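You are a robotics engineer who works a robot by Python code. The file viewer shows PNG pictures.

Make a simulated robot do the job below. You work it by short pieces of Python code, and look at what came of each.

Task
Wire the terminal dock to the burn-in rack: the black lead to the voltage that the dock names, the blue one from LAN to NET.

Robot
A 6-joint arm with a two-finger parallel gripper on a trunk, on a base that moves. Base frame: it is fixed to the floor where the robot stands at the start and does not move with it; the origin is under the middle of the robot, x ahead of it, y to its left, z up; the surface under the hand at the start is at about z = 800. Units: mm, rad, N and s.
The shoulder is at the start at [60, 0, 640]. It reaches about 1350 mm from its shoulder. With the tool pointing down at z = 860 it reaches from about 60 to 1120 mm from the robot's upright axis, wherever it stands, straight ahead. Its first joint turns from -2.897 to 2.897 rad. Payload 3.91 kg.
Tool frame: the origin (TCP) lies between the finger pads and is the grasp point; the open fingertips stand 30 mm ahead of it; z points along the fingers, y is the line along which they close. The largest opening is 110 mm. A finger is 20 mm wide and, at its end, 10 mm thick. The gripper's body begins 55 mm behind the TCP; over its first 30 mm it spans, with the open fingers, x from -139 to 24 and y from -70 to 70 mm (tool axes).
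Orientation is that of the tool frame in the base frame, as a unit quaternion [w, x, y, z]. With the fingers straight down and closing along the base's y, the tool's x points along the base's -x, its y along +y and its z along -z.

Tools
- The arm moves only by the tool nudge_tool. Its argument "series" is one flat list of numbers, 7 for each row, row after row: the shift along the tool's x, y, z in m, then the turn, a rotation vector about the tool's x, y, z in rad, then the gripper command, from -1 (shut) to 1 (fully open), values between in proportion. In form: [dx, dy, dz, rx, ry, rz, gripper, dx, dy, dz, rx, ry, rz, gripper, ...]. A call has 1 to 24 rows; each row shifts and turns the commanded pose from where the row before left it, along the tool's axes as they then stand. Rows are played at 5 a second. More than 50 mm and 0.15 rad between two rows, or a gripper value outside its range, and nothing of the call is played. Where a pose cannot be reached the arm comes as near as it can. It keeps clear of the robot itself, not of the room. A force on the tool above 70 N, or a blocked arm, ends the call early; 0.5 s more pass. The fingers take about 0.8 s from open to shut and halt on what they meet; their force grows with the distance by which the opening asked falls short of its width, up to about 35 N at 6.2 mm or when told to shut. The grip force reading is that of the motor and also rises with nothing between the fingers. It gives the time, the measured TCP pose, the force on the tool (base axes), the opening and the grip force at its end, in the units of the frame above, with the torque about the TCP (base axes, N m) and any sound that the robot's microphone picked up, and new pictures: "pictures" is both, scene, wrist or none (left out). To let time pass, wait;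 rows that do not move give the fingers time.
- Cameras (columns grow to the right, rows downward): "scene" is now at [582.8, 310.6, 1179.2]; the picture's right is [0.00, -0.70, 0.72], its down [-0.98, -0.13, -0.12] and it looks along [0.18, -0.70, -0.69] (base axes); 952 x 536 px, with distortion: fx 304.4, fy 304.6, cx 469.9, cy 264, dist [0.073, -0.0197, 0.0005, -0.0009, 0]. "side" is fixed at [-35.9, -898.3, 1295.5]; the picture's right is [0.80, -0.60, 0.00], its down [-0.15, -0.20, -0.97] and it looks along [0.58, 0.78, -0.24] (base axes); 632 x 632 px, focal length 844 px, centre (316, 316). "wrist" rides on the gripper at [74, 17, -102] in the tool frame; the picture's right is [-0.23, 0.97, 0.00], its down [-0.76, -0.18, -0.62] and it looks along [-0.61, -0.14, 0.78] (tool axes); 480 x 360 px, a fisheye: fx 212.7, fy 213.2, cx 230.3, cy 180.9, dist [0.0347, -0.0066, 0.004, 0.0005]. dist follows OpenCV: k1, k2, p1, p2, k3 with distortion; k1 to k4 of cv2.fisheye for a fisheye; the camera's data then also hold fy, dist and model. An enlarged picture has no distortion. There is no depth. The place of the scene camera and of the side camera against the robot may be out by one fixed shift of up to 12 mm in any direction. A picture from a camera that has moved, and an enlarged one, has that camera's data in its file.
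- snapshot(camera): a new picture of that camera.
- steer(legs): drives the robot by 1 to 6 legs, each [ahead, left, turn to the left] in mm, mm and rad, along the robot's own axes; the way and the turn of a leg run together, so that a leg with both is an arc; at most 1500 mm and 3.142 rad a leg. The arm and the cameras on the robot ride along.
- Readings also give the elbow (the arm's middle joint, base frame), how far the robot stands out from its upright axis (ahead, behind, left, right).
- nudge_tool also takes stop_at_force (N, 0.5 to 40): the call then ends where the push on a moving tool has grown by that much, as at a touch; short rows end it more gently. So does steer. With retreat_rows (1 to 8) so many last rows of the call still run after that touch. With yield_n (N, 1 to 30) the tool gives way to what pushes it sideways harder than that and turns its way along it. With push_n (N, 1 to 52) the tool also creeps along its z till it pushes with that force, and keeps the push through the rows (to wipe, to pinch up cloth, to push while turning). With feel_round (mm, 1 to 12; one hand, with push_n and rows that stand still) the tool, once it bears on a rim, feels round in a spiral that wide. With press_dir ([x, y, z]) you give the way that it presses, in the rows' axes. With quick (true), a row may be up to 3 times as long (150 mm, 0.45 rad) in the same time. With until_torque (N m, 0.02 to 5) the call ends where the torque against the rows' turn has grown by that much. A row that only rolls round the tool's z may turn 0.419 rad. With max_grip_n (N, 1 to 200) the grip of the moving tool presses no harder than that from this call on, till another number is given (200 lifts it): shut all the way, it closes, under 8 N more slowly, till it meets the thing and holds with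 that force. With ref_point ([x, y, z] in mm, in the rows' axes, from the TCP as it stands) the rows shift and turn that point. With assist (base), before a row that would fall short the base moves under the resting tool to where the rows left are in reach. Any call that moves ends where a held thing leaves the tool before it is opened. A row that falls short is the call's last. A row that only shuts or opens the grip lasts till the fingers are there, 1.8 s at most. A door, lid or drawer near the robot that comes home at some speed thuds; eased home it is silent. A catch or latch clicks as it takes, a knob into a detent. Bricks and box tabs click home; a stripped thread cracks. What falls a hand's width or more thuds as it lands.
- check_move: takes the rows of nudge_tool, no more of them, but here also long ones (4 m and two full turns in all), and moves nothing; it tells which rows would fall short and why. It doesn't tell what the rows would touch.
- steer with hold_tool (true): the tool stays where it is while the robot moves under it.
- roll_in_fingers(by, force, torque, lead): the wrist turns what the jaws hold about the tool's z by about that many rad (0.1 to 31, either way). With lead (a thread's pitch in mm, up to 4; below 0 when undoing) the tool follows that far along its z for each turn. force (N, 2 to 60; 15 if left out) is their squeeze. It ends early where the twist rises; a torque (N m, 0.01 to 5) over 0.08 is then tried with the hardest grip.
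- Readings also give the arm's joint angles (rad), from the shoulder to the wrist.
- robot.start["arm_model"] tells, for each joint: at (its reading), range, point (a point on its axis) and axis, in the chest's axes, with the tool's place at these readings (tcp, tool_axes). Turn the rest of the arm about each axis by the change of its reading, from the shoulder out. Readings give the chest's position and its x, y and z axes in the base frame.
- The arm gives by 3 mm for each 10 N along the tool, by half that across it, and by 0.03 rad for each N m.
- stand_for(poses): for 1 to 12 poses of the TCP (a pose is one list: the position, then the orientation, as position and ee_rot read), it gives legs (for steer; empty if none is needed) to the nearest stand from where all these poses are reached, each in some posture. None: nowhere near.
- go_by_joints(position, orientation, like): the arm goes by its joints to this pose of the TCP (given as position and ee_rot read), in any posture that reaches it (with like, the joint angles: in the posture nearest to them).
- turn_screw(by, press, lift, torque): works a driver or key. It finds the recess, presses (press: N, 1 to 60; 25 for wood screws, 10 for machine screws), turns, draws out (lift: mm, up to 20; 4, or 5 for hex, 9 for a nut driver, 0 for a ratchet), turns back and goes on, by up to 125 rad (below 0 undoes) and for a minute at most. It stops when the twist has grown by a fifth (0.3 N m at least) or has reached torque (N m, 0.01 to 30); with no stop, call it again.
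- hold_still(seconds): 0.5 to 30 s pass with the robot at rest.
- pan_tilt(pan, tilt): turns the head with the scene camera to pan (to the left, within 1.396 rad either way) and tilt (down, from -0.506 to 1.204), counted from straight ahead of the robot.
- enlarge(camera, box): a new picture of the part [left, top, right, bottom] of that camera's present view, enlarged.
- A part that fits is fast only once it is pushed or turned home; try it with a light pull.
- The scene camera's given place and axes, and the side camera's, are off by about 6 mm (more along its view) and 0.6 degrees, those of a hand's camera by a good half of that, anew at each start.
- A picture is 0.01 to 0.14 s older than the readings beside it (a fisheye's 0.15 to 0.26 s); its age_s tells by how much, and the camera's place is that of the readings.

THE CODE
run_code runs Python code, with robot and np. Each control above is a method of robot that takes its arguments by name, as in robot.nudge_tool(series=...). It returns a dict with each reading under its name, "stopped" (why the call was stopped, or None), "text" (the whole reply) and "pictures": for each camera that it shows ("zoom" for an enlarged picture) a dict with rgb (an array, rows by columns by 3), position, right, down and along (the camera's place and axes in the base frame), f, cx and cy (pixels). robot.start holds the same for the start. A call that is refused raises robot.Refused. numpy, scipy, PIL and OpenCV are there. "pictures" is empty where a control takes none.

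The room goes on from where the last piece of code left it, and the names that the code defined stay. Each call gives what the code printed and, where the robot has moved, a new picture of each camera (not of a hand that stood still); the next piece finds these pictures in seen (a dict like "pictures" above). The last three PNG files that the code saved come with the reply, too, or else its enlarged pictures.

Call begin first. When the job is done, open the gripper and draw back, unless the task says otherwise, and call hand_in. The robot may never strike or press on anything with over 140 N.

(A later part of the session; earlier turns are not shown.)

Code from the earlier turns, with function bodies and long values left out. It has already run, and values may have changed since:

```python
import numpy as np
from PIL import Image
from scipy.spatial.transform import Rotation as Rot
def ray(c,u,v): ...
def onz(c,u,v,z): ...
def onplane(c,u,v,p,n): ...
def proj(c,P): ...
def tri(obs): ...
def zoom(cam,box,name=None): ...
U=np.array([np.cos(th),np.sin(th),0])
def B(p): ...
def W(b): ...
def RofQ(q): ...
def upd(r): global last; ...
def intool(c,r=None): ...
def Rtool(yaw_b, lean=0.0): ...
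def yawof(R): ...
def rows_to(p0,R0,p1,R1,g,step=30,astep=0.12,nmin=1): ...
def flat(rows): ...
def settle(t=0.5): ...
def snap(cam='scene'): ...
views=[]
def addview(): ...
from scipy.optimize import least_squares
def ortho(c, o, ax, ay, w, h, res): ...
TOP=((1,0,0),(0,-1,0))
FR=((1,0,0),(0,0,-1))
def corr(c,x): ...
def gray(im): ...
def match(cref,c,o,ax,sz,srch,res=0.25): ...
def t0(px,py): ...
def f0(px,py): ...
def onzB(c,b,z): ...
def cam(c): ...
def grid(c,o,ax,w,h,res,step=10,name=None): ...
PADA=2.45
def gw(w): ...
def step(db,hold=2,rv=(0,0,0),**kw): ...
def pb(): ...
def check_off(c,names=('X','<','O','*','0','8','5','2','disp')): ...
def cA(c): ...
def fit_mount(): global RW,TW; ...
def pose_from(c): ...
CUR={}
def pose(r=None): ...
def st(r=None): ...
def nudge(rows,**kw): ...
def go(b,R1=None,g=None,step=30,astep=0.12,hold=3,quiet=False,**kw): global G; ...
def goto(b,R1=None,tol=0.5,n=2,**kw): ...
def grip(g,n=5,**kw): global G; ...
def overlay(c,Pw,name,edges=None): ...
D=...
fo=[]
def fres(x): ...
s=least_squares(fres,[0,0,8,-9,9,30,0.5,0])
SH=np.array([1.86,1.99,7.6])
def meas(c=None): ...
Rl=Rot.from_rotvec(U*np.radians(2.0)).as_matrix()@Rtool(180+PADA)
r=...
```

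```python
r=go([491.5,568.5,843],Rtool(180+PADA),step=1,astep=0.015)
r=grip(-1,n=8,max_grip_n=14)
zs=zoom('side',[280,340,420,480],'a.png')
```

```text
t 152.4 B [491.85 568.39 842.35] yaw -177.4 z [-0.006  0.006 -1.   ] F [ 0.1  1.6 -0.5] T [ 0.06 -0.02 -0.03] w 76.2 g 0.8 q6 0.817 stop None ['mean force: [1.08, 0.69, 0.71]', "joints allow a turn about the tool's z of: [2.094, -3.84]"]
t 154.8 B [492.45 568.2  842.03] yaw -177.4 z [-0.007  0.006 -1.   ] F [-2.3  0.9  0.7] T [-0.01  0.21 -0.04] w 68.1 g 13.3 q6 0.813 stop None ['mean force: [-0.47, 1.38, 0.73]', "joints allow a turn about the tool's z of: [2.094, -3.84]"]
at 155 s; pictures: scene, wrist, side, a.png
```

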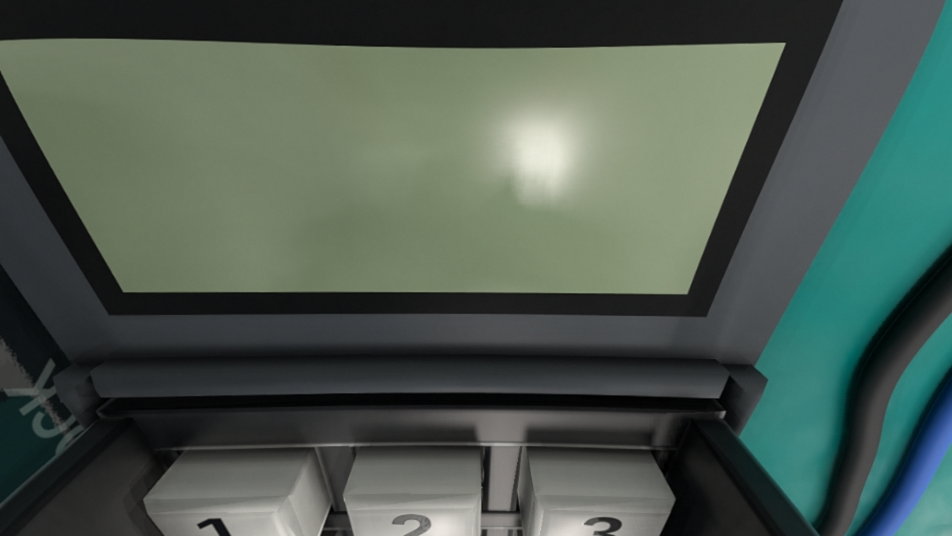

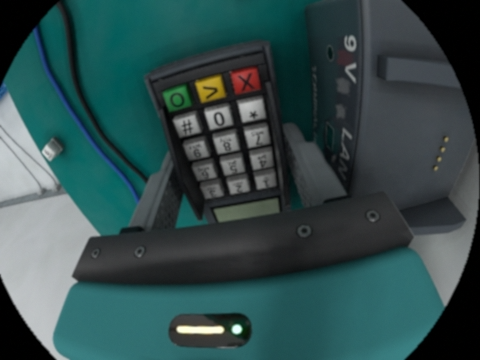

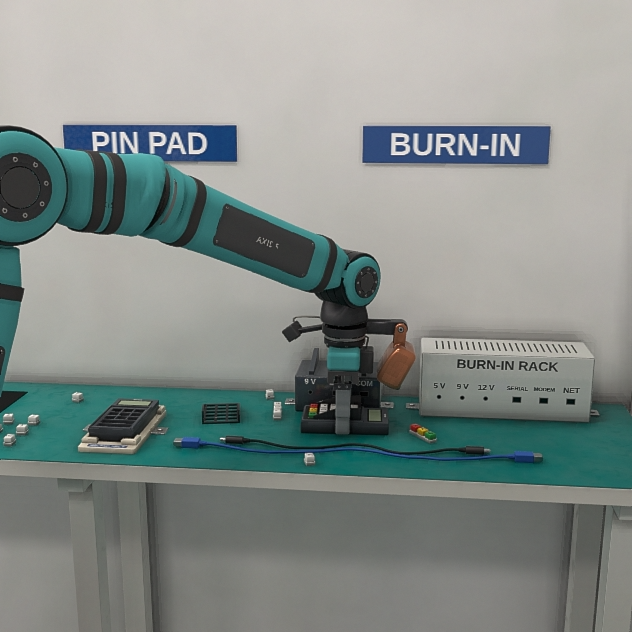

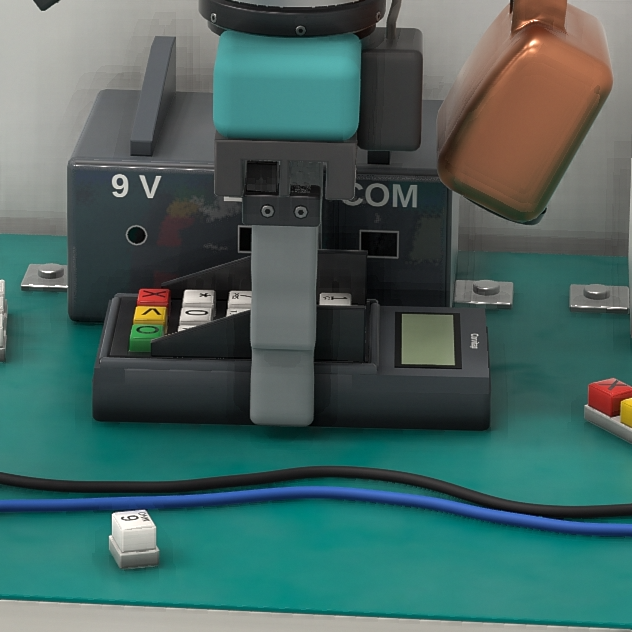

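```python
p0=pb(); print(p0)
r=go(p0+[0,-2,2.5],step=2)
r=go([p0[0]+12,533.2,p0[2]+2.5],step=4,stop_at_force=6)
zs=zoom('side',[280,340,420,480],'a.png')
```

```text
[492.455 568.203 842.031]
t 155.9 B [492.4  566.8  844.94] yaw -177.4 z [-0.007  0.005 -1.   ] F [-0.4 -0.5 -2.8] T [-0.01  0.02  0.  ] w 68.1 g 14.0 q6 0.813 stop None ['mean force: [0.13, 0.25, -2.13]', "joints allow a turn about the tool's z of: [2.094, -3.84]"]
t 158.5 B [503.89 531.59 844.94] yaw -177.4 z [-0.007  0.005 -1.   ] F [-0.7 -0.5 -1.8] T [-0.01  0.05  0.03] w 68.1 g 13.8 q6 0.766 stop None ['mean force: [-0.22, -0.13, -2.37]', "joints allow a turn about the tool's z of: [2.094, -3.665]"]
at 159 s; pictures: scene, wrist, side, a.png
```

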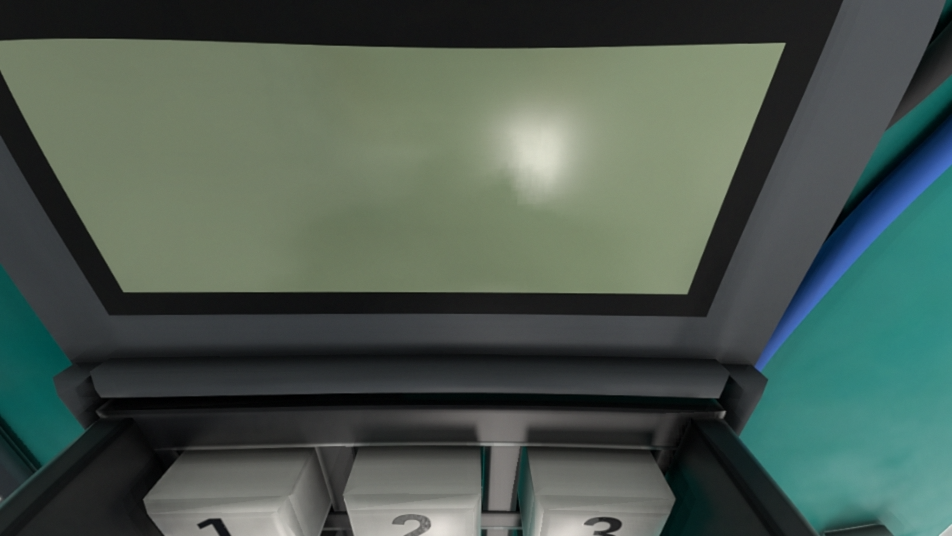

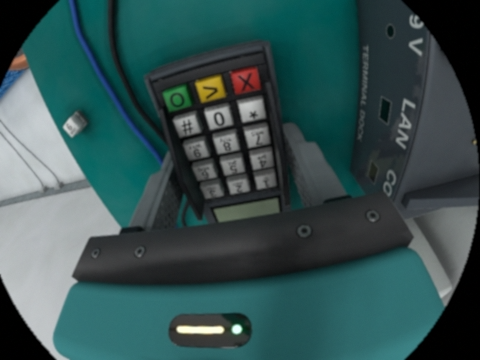

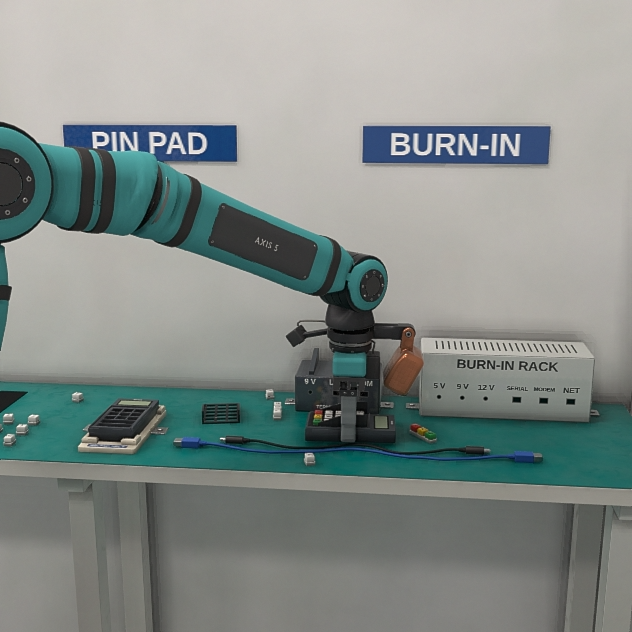

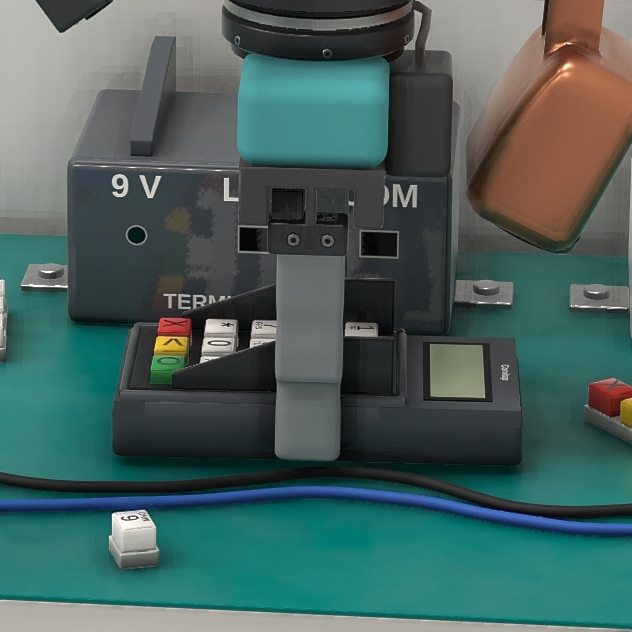

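```python
go([504,533.0,844.5],step=2)
r=go([504,533.0,841.5],step=1,stop_at_force=4)
grip(gw(76),n=5)
go([504,533,880],step=6,stop_at_force=5)
goto([500,540,940],Rtool(180),n=0)
grid(CUR['c'],[505,550,828],TOP,1000,760,0.2,name='a.png')
```

```text
t 159.4 B [503.93 532.85 844.05] yaw -177.4 z [-0.008  0.005 -1.   ] F [ 0.3 -0.7 -2.5] T [ 0.02  0.01 -0.03] w 68.1 g 13.8 q6 0.766 stop None ['mean force: [-0.13, -0.21, -2.54]', "joints allow a turn about the tool's z of: [2.094, -3.665]"]
t 160.8 B [503.83 533.84 842.44] yaw -177.4 z [-0.007  0.005 -1.   ] F [ 0.3 -0.4 -2.7] T [0.01 0.01 0.01] w 68.1 g 13.9 q6 0.768 stop None ['mean force: [-0.02, -0.11, -2.48]', "joints allow a turn about the tool's z of: [2.094, -3.665]"]
t 162.2 B [503.67 534.34 842.96] yaw -177.4 z [ 0.001  0.005 -1.   ] F [-0.6 -0.1  0.1] T [-0.   -0.01  0.02] w 75.8 g 0.0 q6 0.773 stop None ['mean force: [-0.05, -0.32, -0.4]', "joints allow a turn about the tool's z of: [2.094, -3.665]"]
t 164.4 B [505.   531.9  879.86] yaw -177.4 z [ 0.001  0.005 -1.   ] F [ 1.3 -0.5 -0.7] T [ 0.01 -0.    0.  ] w 75.8 g 0.0 q6 0.77 stop None ['mean force: [0.27, -0.03, -0.16]', "joints allow a turn about the tool's z of: [2.094, -3.665]"]
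t 165.7 B [499.73 540.68 939.95] yaw 179.8 z [-0.004 -0.002 -1.   ] F [-0.2  0.2  0.1] T [ 0.    0.01 -0.03] w 75.8 g 0.1 q6 0.834 stop None ['mean force: [0.02, 0.11, 0.52]', "joints allow a turn about the tool's z of: [2.094, -3.84]"]
at 166 s; pictures: scene, wrist, side, a.png
```

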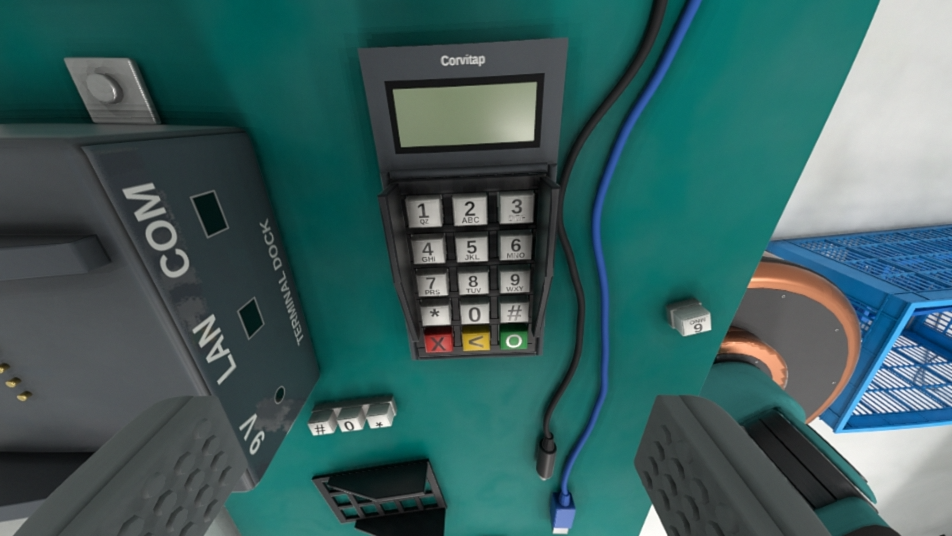

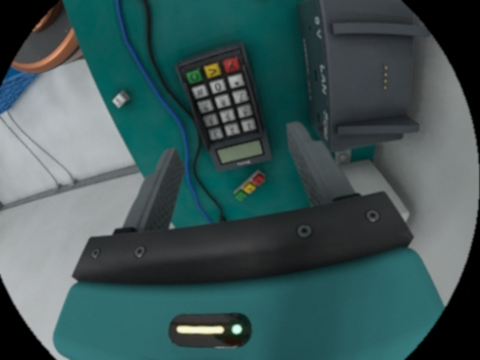

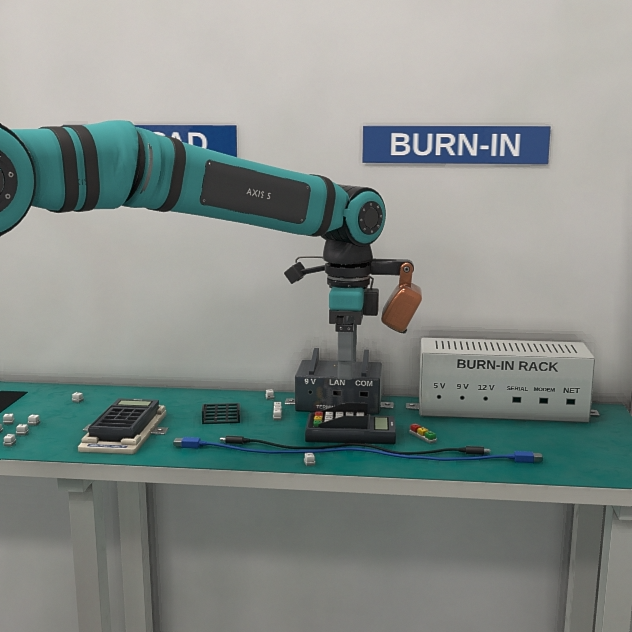

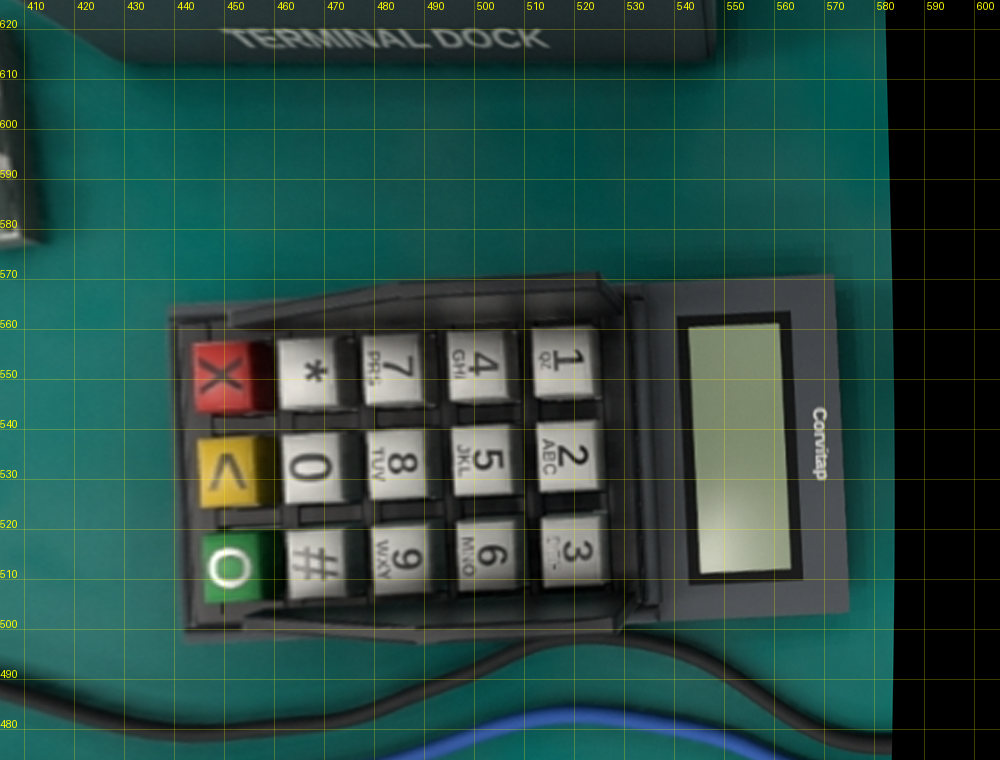

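```python
def zoomat(b,half=60,name=None):
    uv=proj(CUR['c'],W(b))[0]
    w=half*952/536
    x0=int(np.clip(uv[0]-w,0,952-2*w));y0=int(np.clip(uv[1]-half,0,536-2*half))
    z=zoom('scene',[x0,y0,x0+2*w,y0+2*half],name)
    return cam(z)
FV=624.8
PORT={'d9':[433.6,FV,843.4],'LAN':[477.5,FV,843.4],'r9':[679.3,FV,843.4],'NET':[850,FV,843.4]}
pv={k:[] for k in PORT}
goto([450,560,940],Rtool(90),g=gw(60),n=0)
for k,b in PORT.items():
    for v,z in [(590,890),(580,925)]:
        goto([b[0],v,z],Rtool(90),n=0)
        pv[k].append(zoomat(b,50))
ims=[np.hstack([np.array(grid(c,PORT[k],FR,600,300,0.06,step=2)) for c in pv[k]]) for k in PORT]
Image.fromarray(np.vstack(ims)).save('a.png')
print({a:b for a,b in pv['NET'][0].items() if a!='rgb'})
```

```text
t 169.3 B [451.12 561.   939.54] yaw 89.8 z [ 0.002 -0.001 -1.   ] F [ 0.9 -0.1  0.9] T [0.   0.   0.01] w 60.2 g 0.0 q6 2.482 stop None ['mean force: [0.06, 0.26, -0.07]', "joints allow a turn about the tool's z of: [0.524, -5.411]"]
t 170.5 B [433.01 589.01 889.21] yaw 89.9 z [ 0.002 -0.002 -1.   ] F [0.3 0.6 0.2] T [-0.   -0.01  0.01] w 60.2 g 0.1 q6 2.529 stop None ['mean force: [0.08, 0.4, -0.34]', "joints allow a turn about the tool's z of: [0.349, -5.411]"]
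t 171.6 B [432.57 580.54 926.04] yaw 89.9 z [ 0.001 -0.001 -1.   ] F [-0.4 -0.3  0. ] T [-0.02 -0.02  0.  ] w 60.2 g 0.0 q6 2.52 stop None ['mean force: [-0.31, -0.47, -0.1]', "joints allow a turn about the tool's z of: [0.349, -5.411]"]
t 172.9 B [478.03 590.67 889.17] yaw 90.3 z [-0.004  0.003 -1.   ] F [0.6 1.8 0.5] T [ 0.    0.01 -0.01] w 60.2 g 0.0 q6 2.466 stop None ['mean force: [0.63, -0.2, 0.1]', "joints allow a turn about the tool's z of: [0.524, -5.411]"]
t 173.9 B [478.8  579.93 925.24] yaw 89.8 z [-0.005  0.    -1.   ] F [-0.7  0.8  0.9] T [-0.01  0.   -0.02] w 60.2 g 0.1 q6 2.464 stop None ['mean force: [-0.33, -0.32, 0.39]', "joints allow a turn about the tool's z of: [0.524, -5.411]"]
t 176.0 B [678.55 589.18 895.37] yaw 89.8 z [ 0.001 -0.001 -1.   ] F [1.1 0.6 0. ] T [ 0.02 -0.01  0.  ] w 60.2 g 0.1 q6 2.286 stop None ['mean force: [0.56, -0.75, 0.26]', "joints allow a turn about the tool's z of: [0.698, -5.236]"]
t 177.1 B [677.01 580.29 920.74] yaw 90.3 z [ 0.001 -0.001 -1.   ] F [ 1.  -0.3  0.6] T [-0.01 -0.01  0.  ] w 60.2 g 0.1 q6 2.271 stop None ['mean force: [-0.42, 0.36, 0.11]', "joints allow a turn about the tool's z of: [0.698, -5.236]"]
t 179.9 B [852.53 590.07 890.45] yaw 90.3 z [ 0.    -0.001 -1.   ] F [-0.6 -0.3  0. ] T [-0.01  0.03  0.01] w 60.2 g 0.0 q6 2.161 stop None ['mean force: [0.16, 0.03, 0.2]', "joints allow a turn about the tool's z of: [0.698, -5.061]"]
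t 181.0 B [852.16 579.84 925.14] yaw 89.8 z [-0.001 -0.001 -1.   ] F [-0.6 -0.  -0.3] T [-0.01 -0.01 -0.01] w 60.2 g 0.0 q6 2.161 stop None ['mean force: [-0.18, 0.21, 0.2]', "joints allow a turn about the tool's z of: [0.698, -5.061]"]
{'position': array([ 982.697, -188.813,  900.784]), 'right': array([-0.739,  0.673,  0.001]), 'down': array([0.606, 0.664, 0.437]), 'along': array([ 0.293,  0.324, -0.899]), 'f': 1672.9, 'cx': 541.4, 'cy': -784.5, 'age_s': 0.037}
at 181 s; pictures: scene, wrist, side, a.png
```

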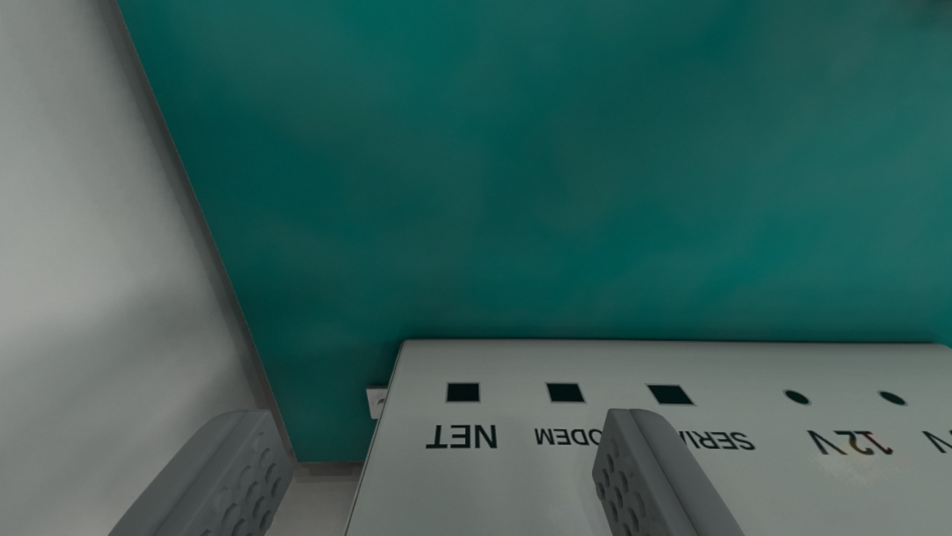

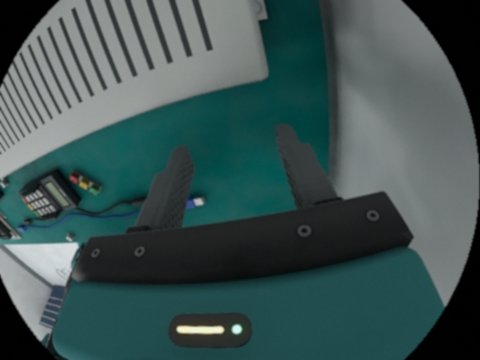

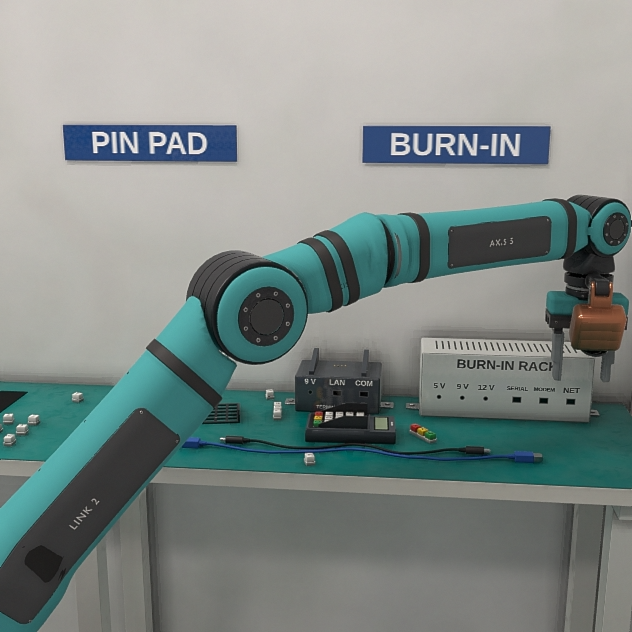

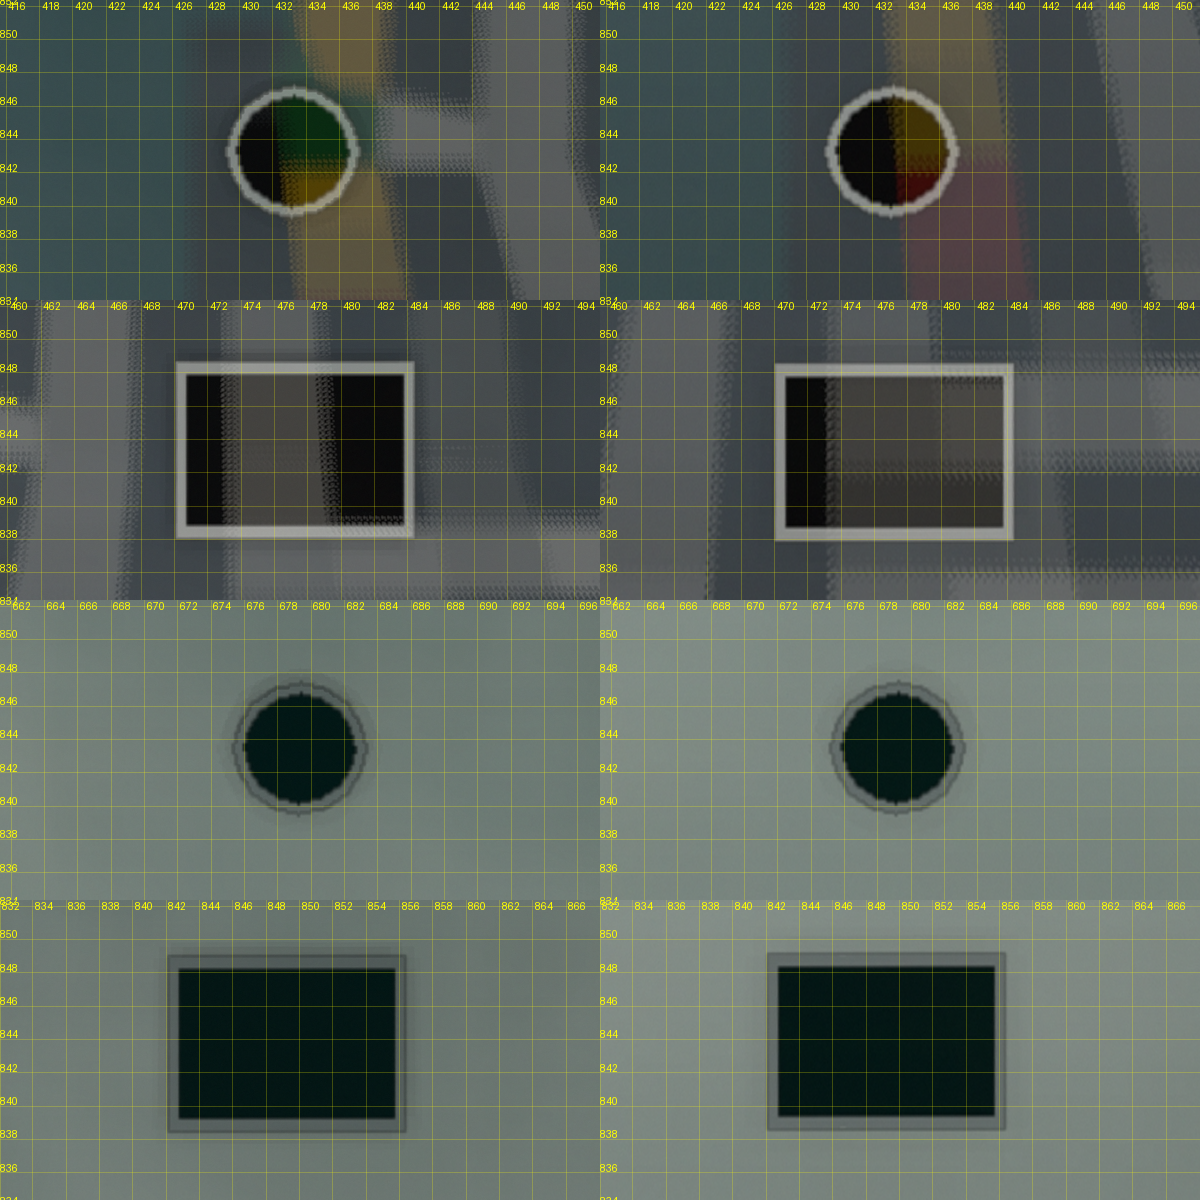

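```python
PORT={'d9':np.array([433.2,FV,843.25]),'LAN':np.array([477.25,FV,843.25]),'r9':np.array([679.3,FV,843.45]),'NET':np.array([849.2,FV,843.75])}
go([800,540,960],quiet=True)
go([400,500,960],Rtool(160),g=gw(16),quiet=True)
goto([337.5,481.7,880],Rtool(180),n=1)
c=zoomat([335,481,814],60)
grid(c,[335,478,814],TOP,900,420,0.07,step=2,name='a.png')
goto([337.5,481.7,856],Rtool(180),n=2)
```

```text
t 188.8 B [337.77 482.96 880.64] yaw -179.8 z [ 0.001 -0.001 -1.   ] F [ 0.2  1.1 -0.4] T [ 0.01 -0.    0.02] w 16.0 g 0.1 q6 0.984 stop None ['mean force: [0.22, 0.13, 0.06]', "joints allow a turn about the tool's z of: [1.92, -3.84]"]
t 191.5 B [337.16 482.06 855.82] yaw -179.8 z [-0.009  0.006 -1.   ] F [ 0.   0.1 -0.8] T [-0.01  0.    0.01] w 16.0 g 0.1 q6 0.974 stop None ['mean force: [0.1, -0.25, -0.18]', "joints allow a turn about the tool's z of: [1.92, -3.84]"]
at 192 s; pictures: scene, wrist, side, a.png
```

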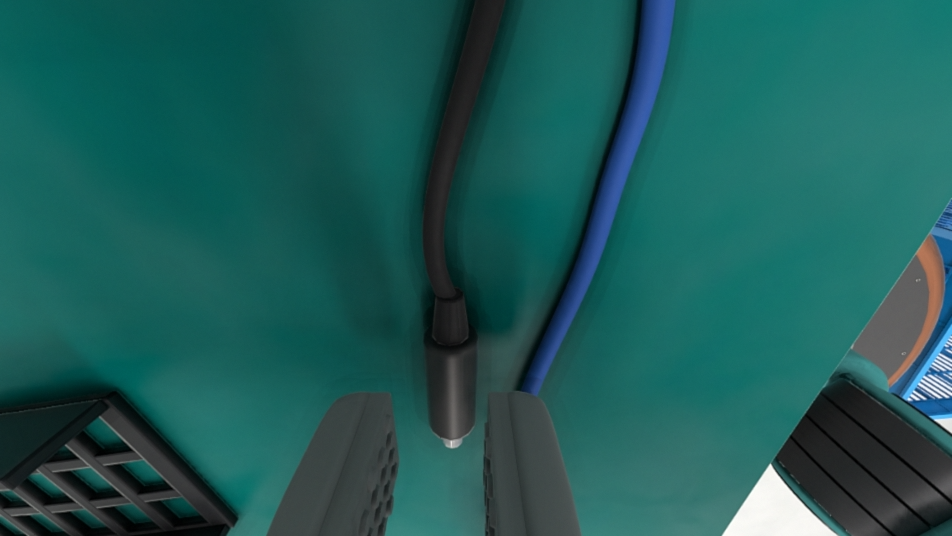

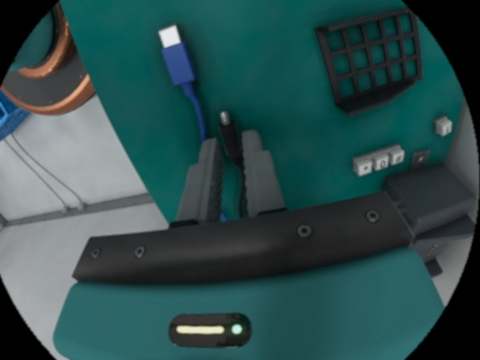

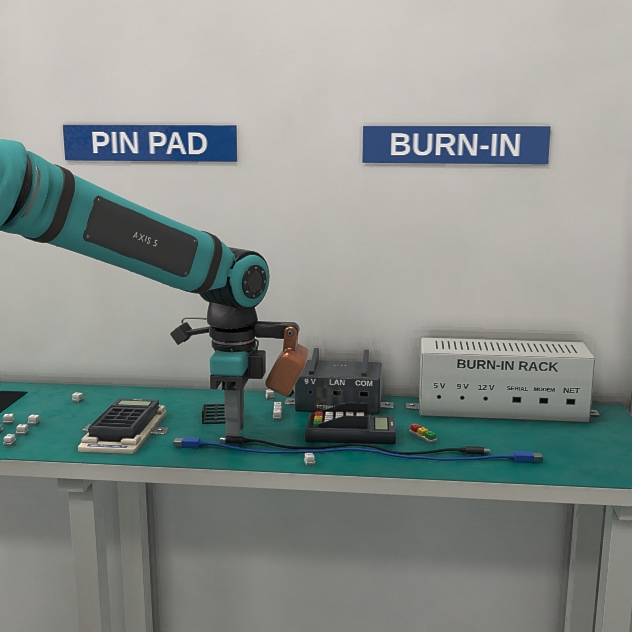

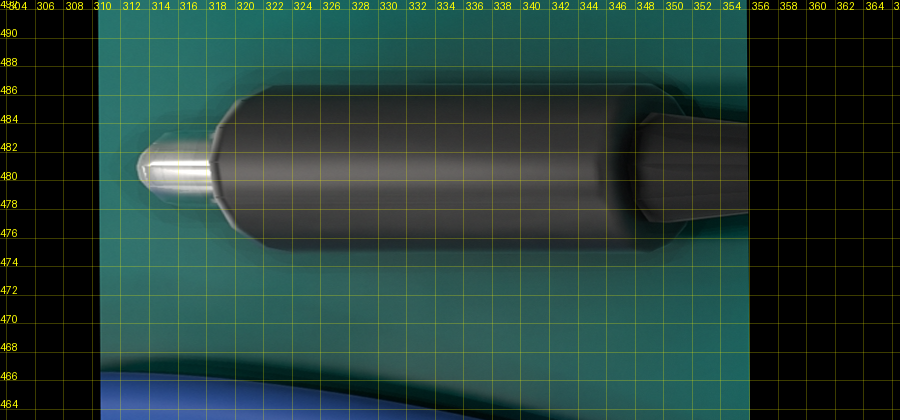

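```python
r=go([337.5,481.6,839.8],Rtool(180),step=3,stop_at_force=3)
zs=zoom('side',[190,380,290,480],'a.png')
```

```text
t 193.6 B [336.58 480.85 841.29] yaw -179.8 z [-0.001 -0.005 -1.   ] F [-0.6  0.4  0.9] T [-0.01  0.04 -0.06] w 16.0 g 0.1 q6 0.984 stop stopped in row 8: the force on the tool changed by as much as was asked; the commanded pose now lies on the row's line, as far along as the tool got ['mean force: [-0.04, -1.02, 2.38]', "joints allow a turn about the tool's z of: [1.92, -3.84]", "stopped in row 8: the force on the tool changed by as much as was asked; the commanded pose now lies on the row's line, as far along as the tool got"]
at 194 s; pictures: scene, wrist, side, a.png
```

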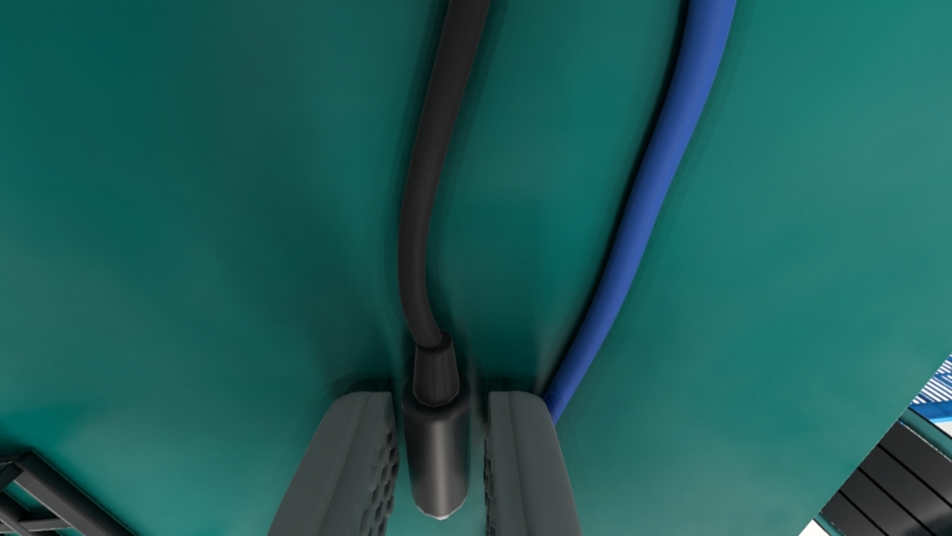

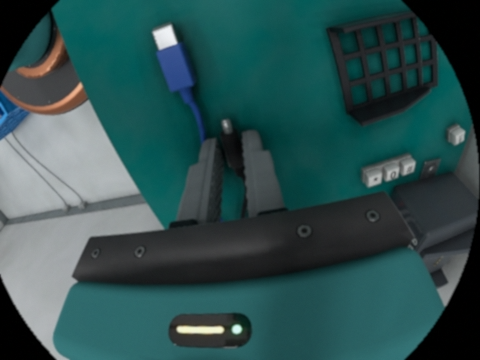

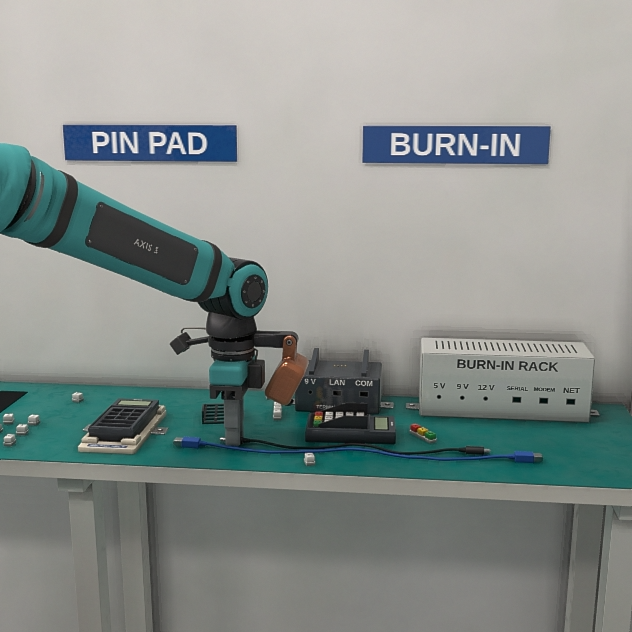

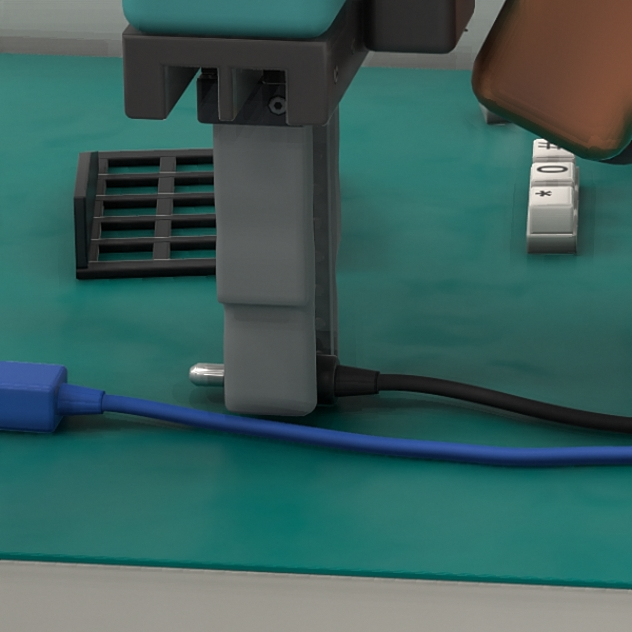

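```python
r=go([337.5,481.5,842],Rtool(180),g=gw(12.6),hold=5)
r=go([337.5,481.3,839.6],Rtool(180),step=1,stop_at_force=3)
r=grip(-1,n=6,max_grip_n=200)
gp=pose()
zs=zoom('side',[190,380,290,480],'a.png')
```

```text
t 194.8 B [337.35 481.21 842.13] yaw -179.8 z [-0.002  0.002 -1.   ] F [ 0.1 -0.3  0.9] T [0.01 0.01 0.04] w 12.9 g 0.2 q6 0.979 stop None ['mean force: [0.1, -0.02, 0.09]', "joints allow a turn about the tool's z of: [1.92, -3.84]"]
t 196.1 B [337.75 481.42 841.38] yaw 179.8 z [ 0.    -0.001 -1.   ] F [-1.8  0.2  1.1] T [-0.04  0.    0.  ] w 12.8 g 0.0 q6 0.988 stop stopped in row 4: the force on the tool changed by as much as was asked; the commanded pose now lies on the row's line, as far along as the tool got ["joints allow a turn about the tool's z of: [1.92, -3.84]", "stopped in row 4: the force on the tool changed by as much as was asked; the commanded pose now lies on the row's line, as far along as the tool got"]
t 197.7 B [337.9  481.68 841.11] yaw 179.8 z [ 0.    -0.002 -1.   ] F [-0.2 -0.4  1.3] T [ 0.01 -0.02  0.06] w 10.2 g 35.2 q6 0.988 stop None ['mean force: [-0.1, 0.46, 0.61]', "joints allow a turn about the tool's z of: [1.92, -3.84]"]
at 198 s; pictures: scene, wrist, side, a.png
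```

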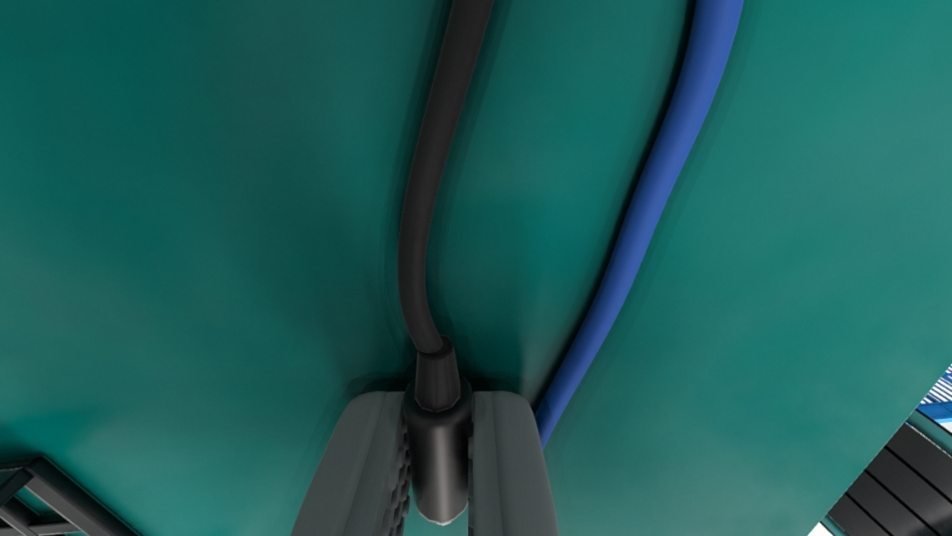

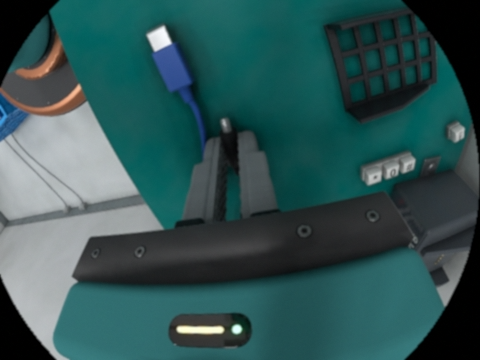

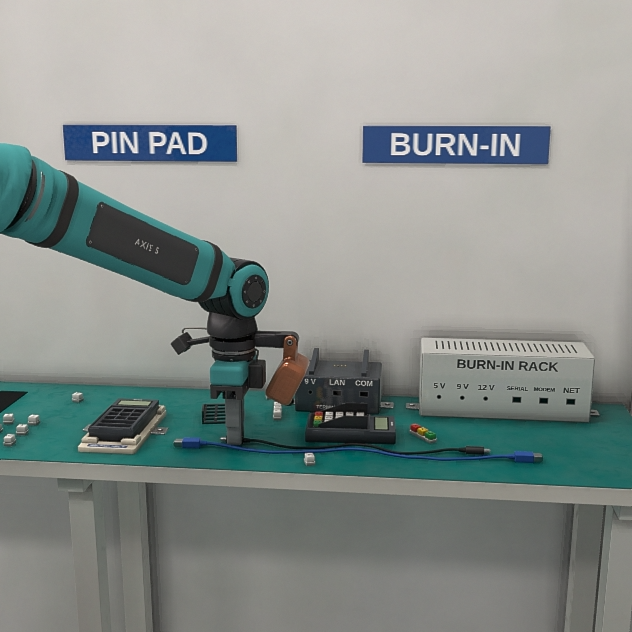

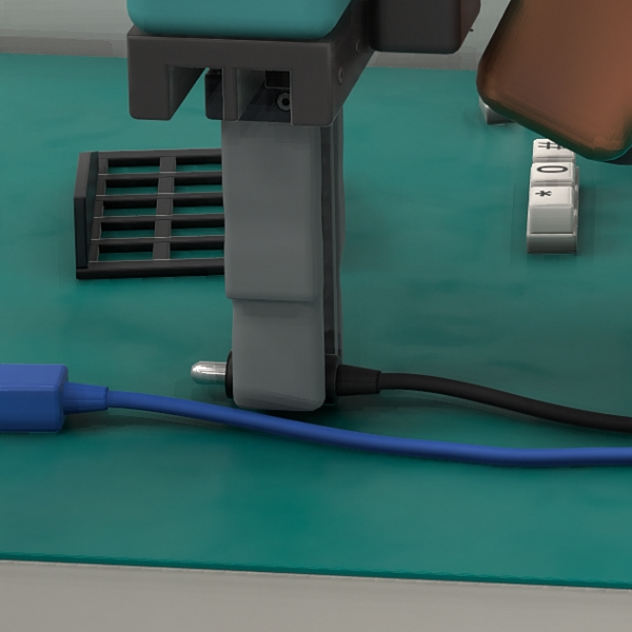

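```python
go([337.9,485,843],Rtool(180),step=2,quiet=True)
go([337.9,490,841.3],Rtool(180),step=2)
grip(gw(14.5),n=4)
r=go([337.9,490,838.8],Rtool(180),step=1,stop_at_force=4)
r=grip(-1,n=6)
gp=pose(); cg=zoomat([345,490,814],110,'b.png')
zs=zoom('side',[190,380,290,480],'a.png')
```

```text
t 200.3 B [337.89 489.85 841.14] yaw 179.8 z [-0.001 -0.004 -1.   ] F [0.8 0.5 0.2] T [-0.   -0.06  0.03] w 10.2 g 35.1 q6 0.998 stop None ['mean force: [0.14, -0.04, 0.23]', "joints allow a turn about the tool's z of: [1.92, -4.014]"]
t 201.7 B [338.19 490.67 840.97] yaw 179.8 z [-0.001 -0.005 -1.   ] F [-0.3  0.2 -0.4] T [-0.03 -0.03  0.  ] w 14.4 g 0.0 q6 0.998 stop None ['mean force: [-0.01, 0.14, 0.09]', "joints allow a turn about the tool's z of: [1.92, -4.014]"]
t 203.1 B [338.8  488.41 839.  ] yaw 179.8 z [-0.001  0.003 -1.   ] F [-0.1  1.  -0.1] T [ 0.02  0.01 -0.01] w 14.4 g 0.0 q6 0.991 stop None ['mean force: [0.27, 0.14, -0.24]', "joints allow a turn about the tool's z of: [1.92, -4.014]"]
t 204.8 B [338.22 488.27 838.82] yaw 179.8 z [-0.002  0.001 -1.   ] F [-0.8  0.3  0.3] T [ 0.02 -0.02  0.03] w 10.5 g 35.1 q6 0.991 stop None ['mean force: [-0.03, -0.12, 0.09]', "joints allow a turn about the tool's z of: [1.92, -4.014]"]
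at 205 s; pictures: scene, wrist, side, b.png, a.png
```

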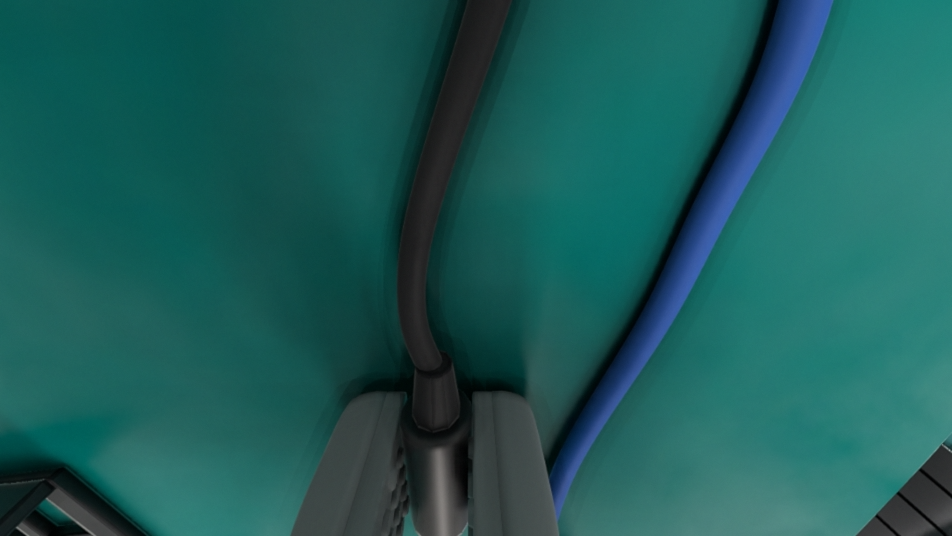

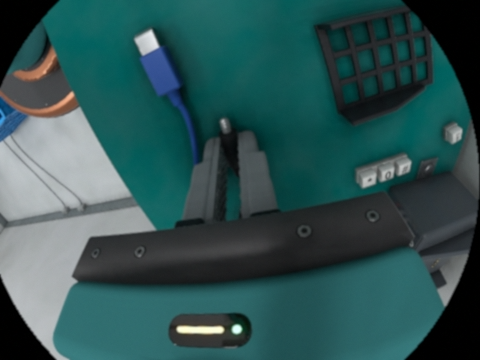

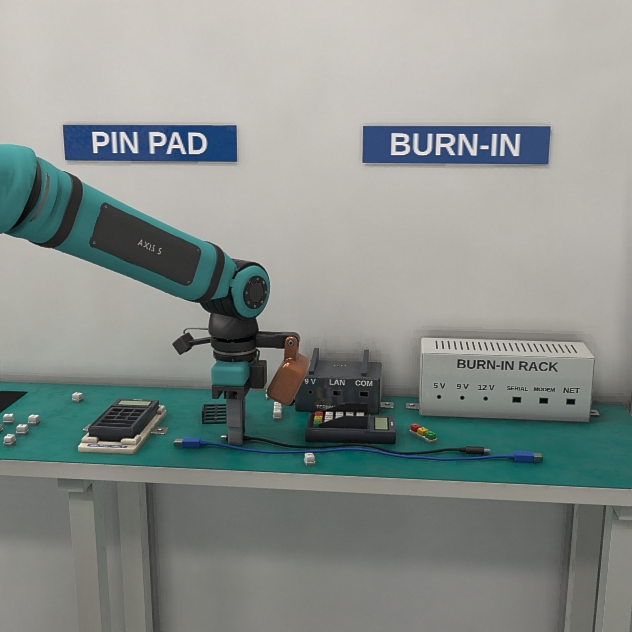

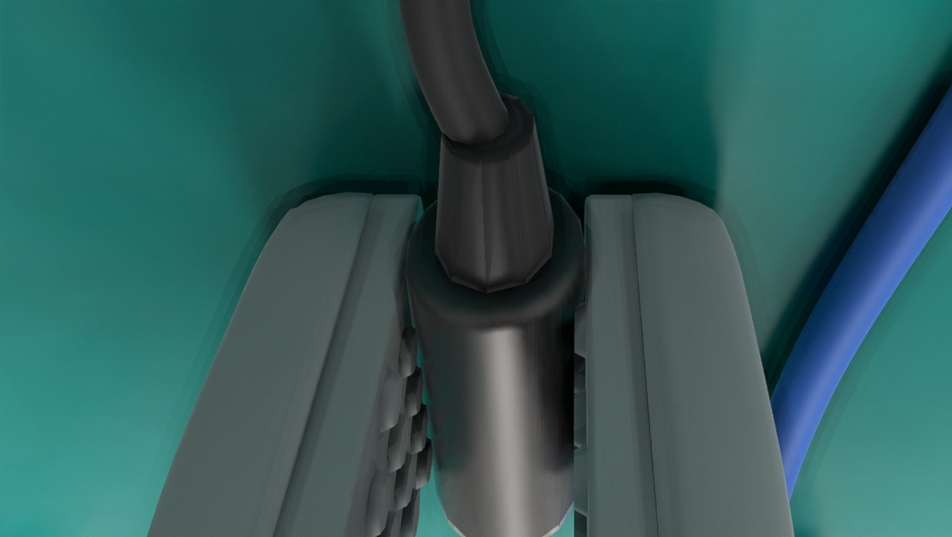

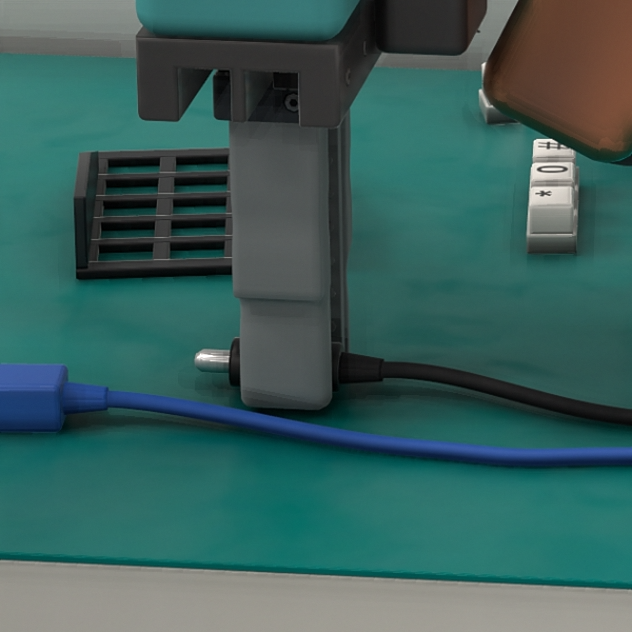

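```python
go([345,492,880],step=12)
go([395,520,895],Rtool(135),step=10,astep=0.08)
go([430,570,890],Rtool(90),step=10,astep=0.08)
goto([433.2,590,872],Rtool(90),step=8,n=1)
zs=zoom('side',[260,350,380,470],'a.png')
```

```text
t 206.3 B [344.53 492.64 881.44] yaw 179.8 z [-0.002  0.001 -1.   ] F [-0.3  0.2 -0.1] T [-0.01 -0.02  0.01] w 10.5 g 35.1 q6 0.986 stop None ['mean force: [0.05, -0.13, 0.22]', "joints allow a turn about the tool's z of: [1.92, -3.84]"]
t 209.0 B [394.32 519.96 895.05] yaw 135.4 z [ 0.     0.001 -1.   ] F [-0.8 -0.3 -0.7] T [ 0.01 -0.   -0.02] w 10.5 g 34.8 q6 1.717 stop None ['mean force: [0.1, 0.19, -0.38]', "joints allow a turn about the tool's z of: [1.222, -4.712]"]
t 211.7 B [431.37 571.08 888.48] yaw 90.0 z [ 0.002  0.001 -1.   ] F [-0.1 -0.2 -0.3] T [ 0.01 -0.02 -0.01] w 10.5 g 34.7 q6 2.512 stop None ['mean force: [0.33, -0.34, -0.47]', "joints allow a turn about the tool's z of: [0.349, -5.411]"]
t 214.1 B [432.73 590.7  872.58] yaw 90.0 z [ 0.002  0.001 -1.   ] F [-0.  -0.6  0.7] T [-0.01  0.01  0.03] w 10.5 g 35.3 q6 2.527 stop None ['mean force: [0.37, 0.03, 0.13]', "joints allow a turn about the tool's z of: [0.349, -5.411]"]
at 214 s; pictures: scene, wrist, side, a.png
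```

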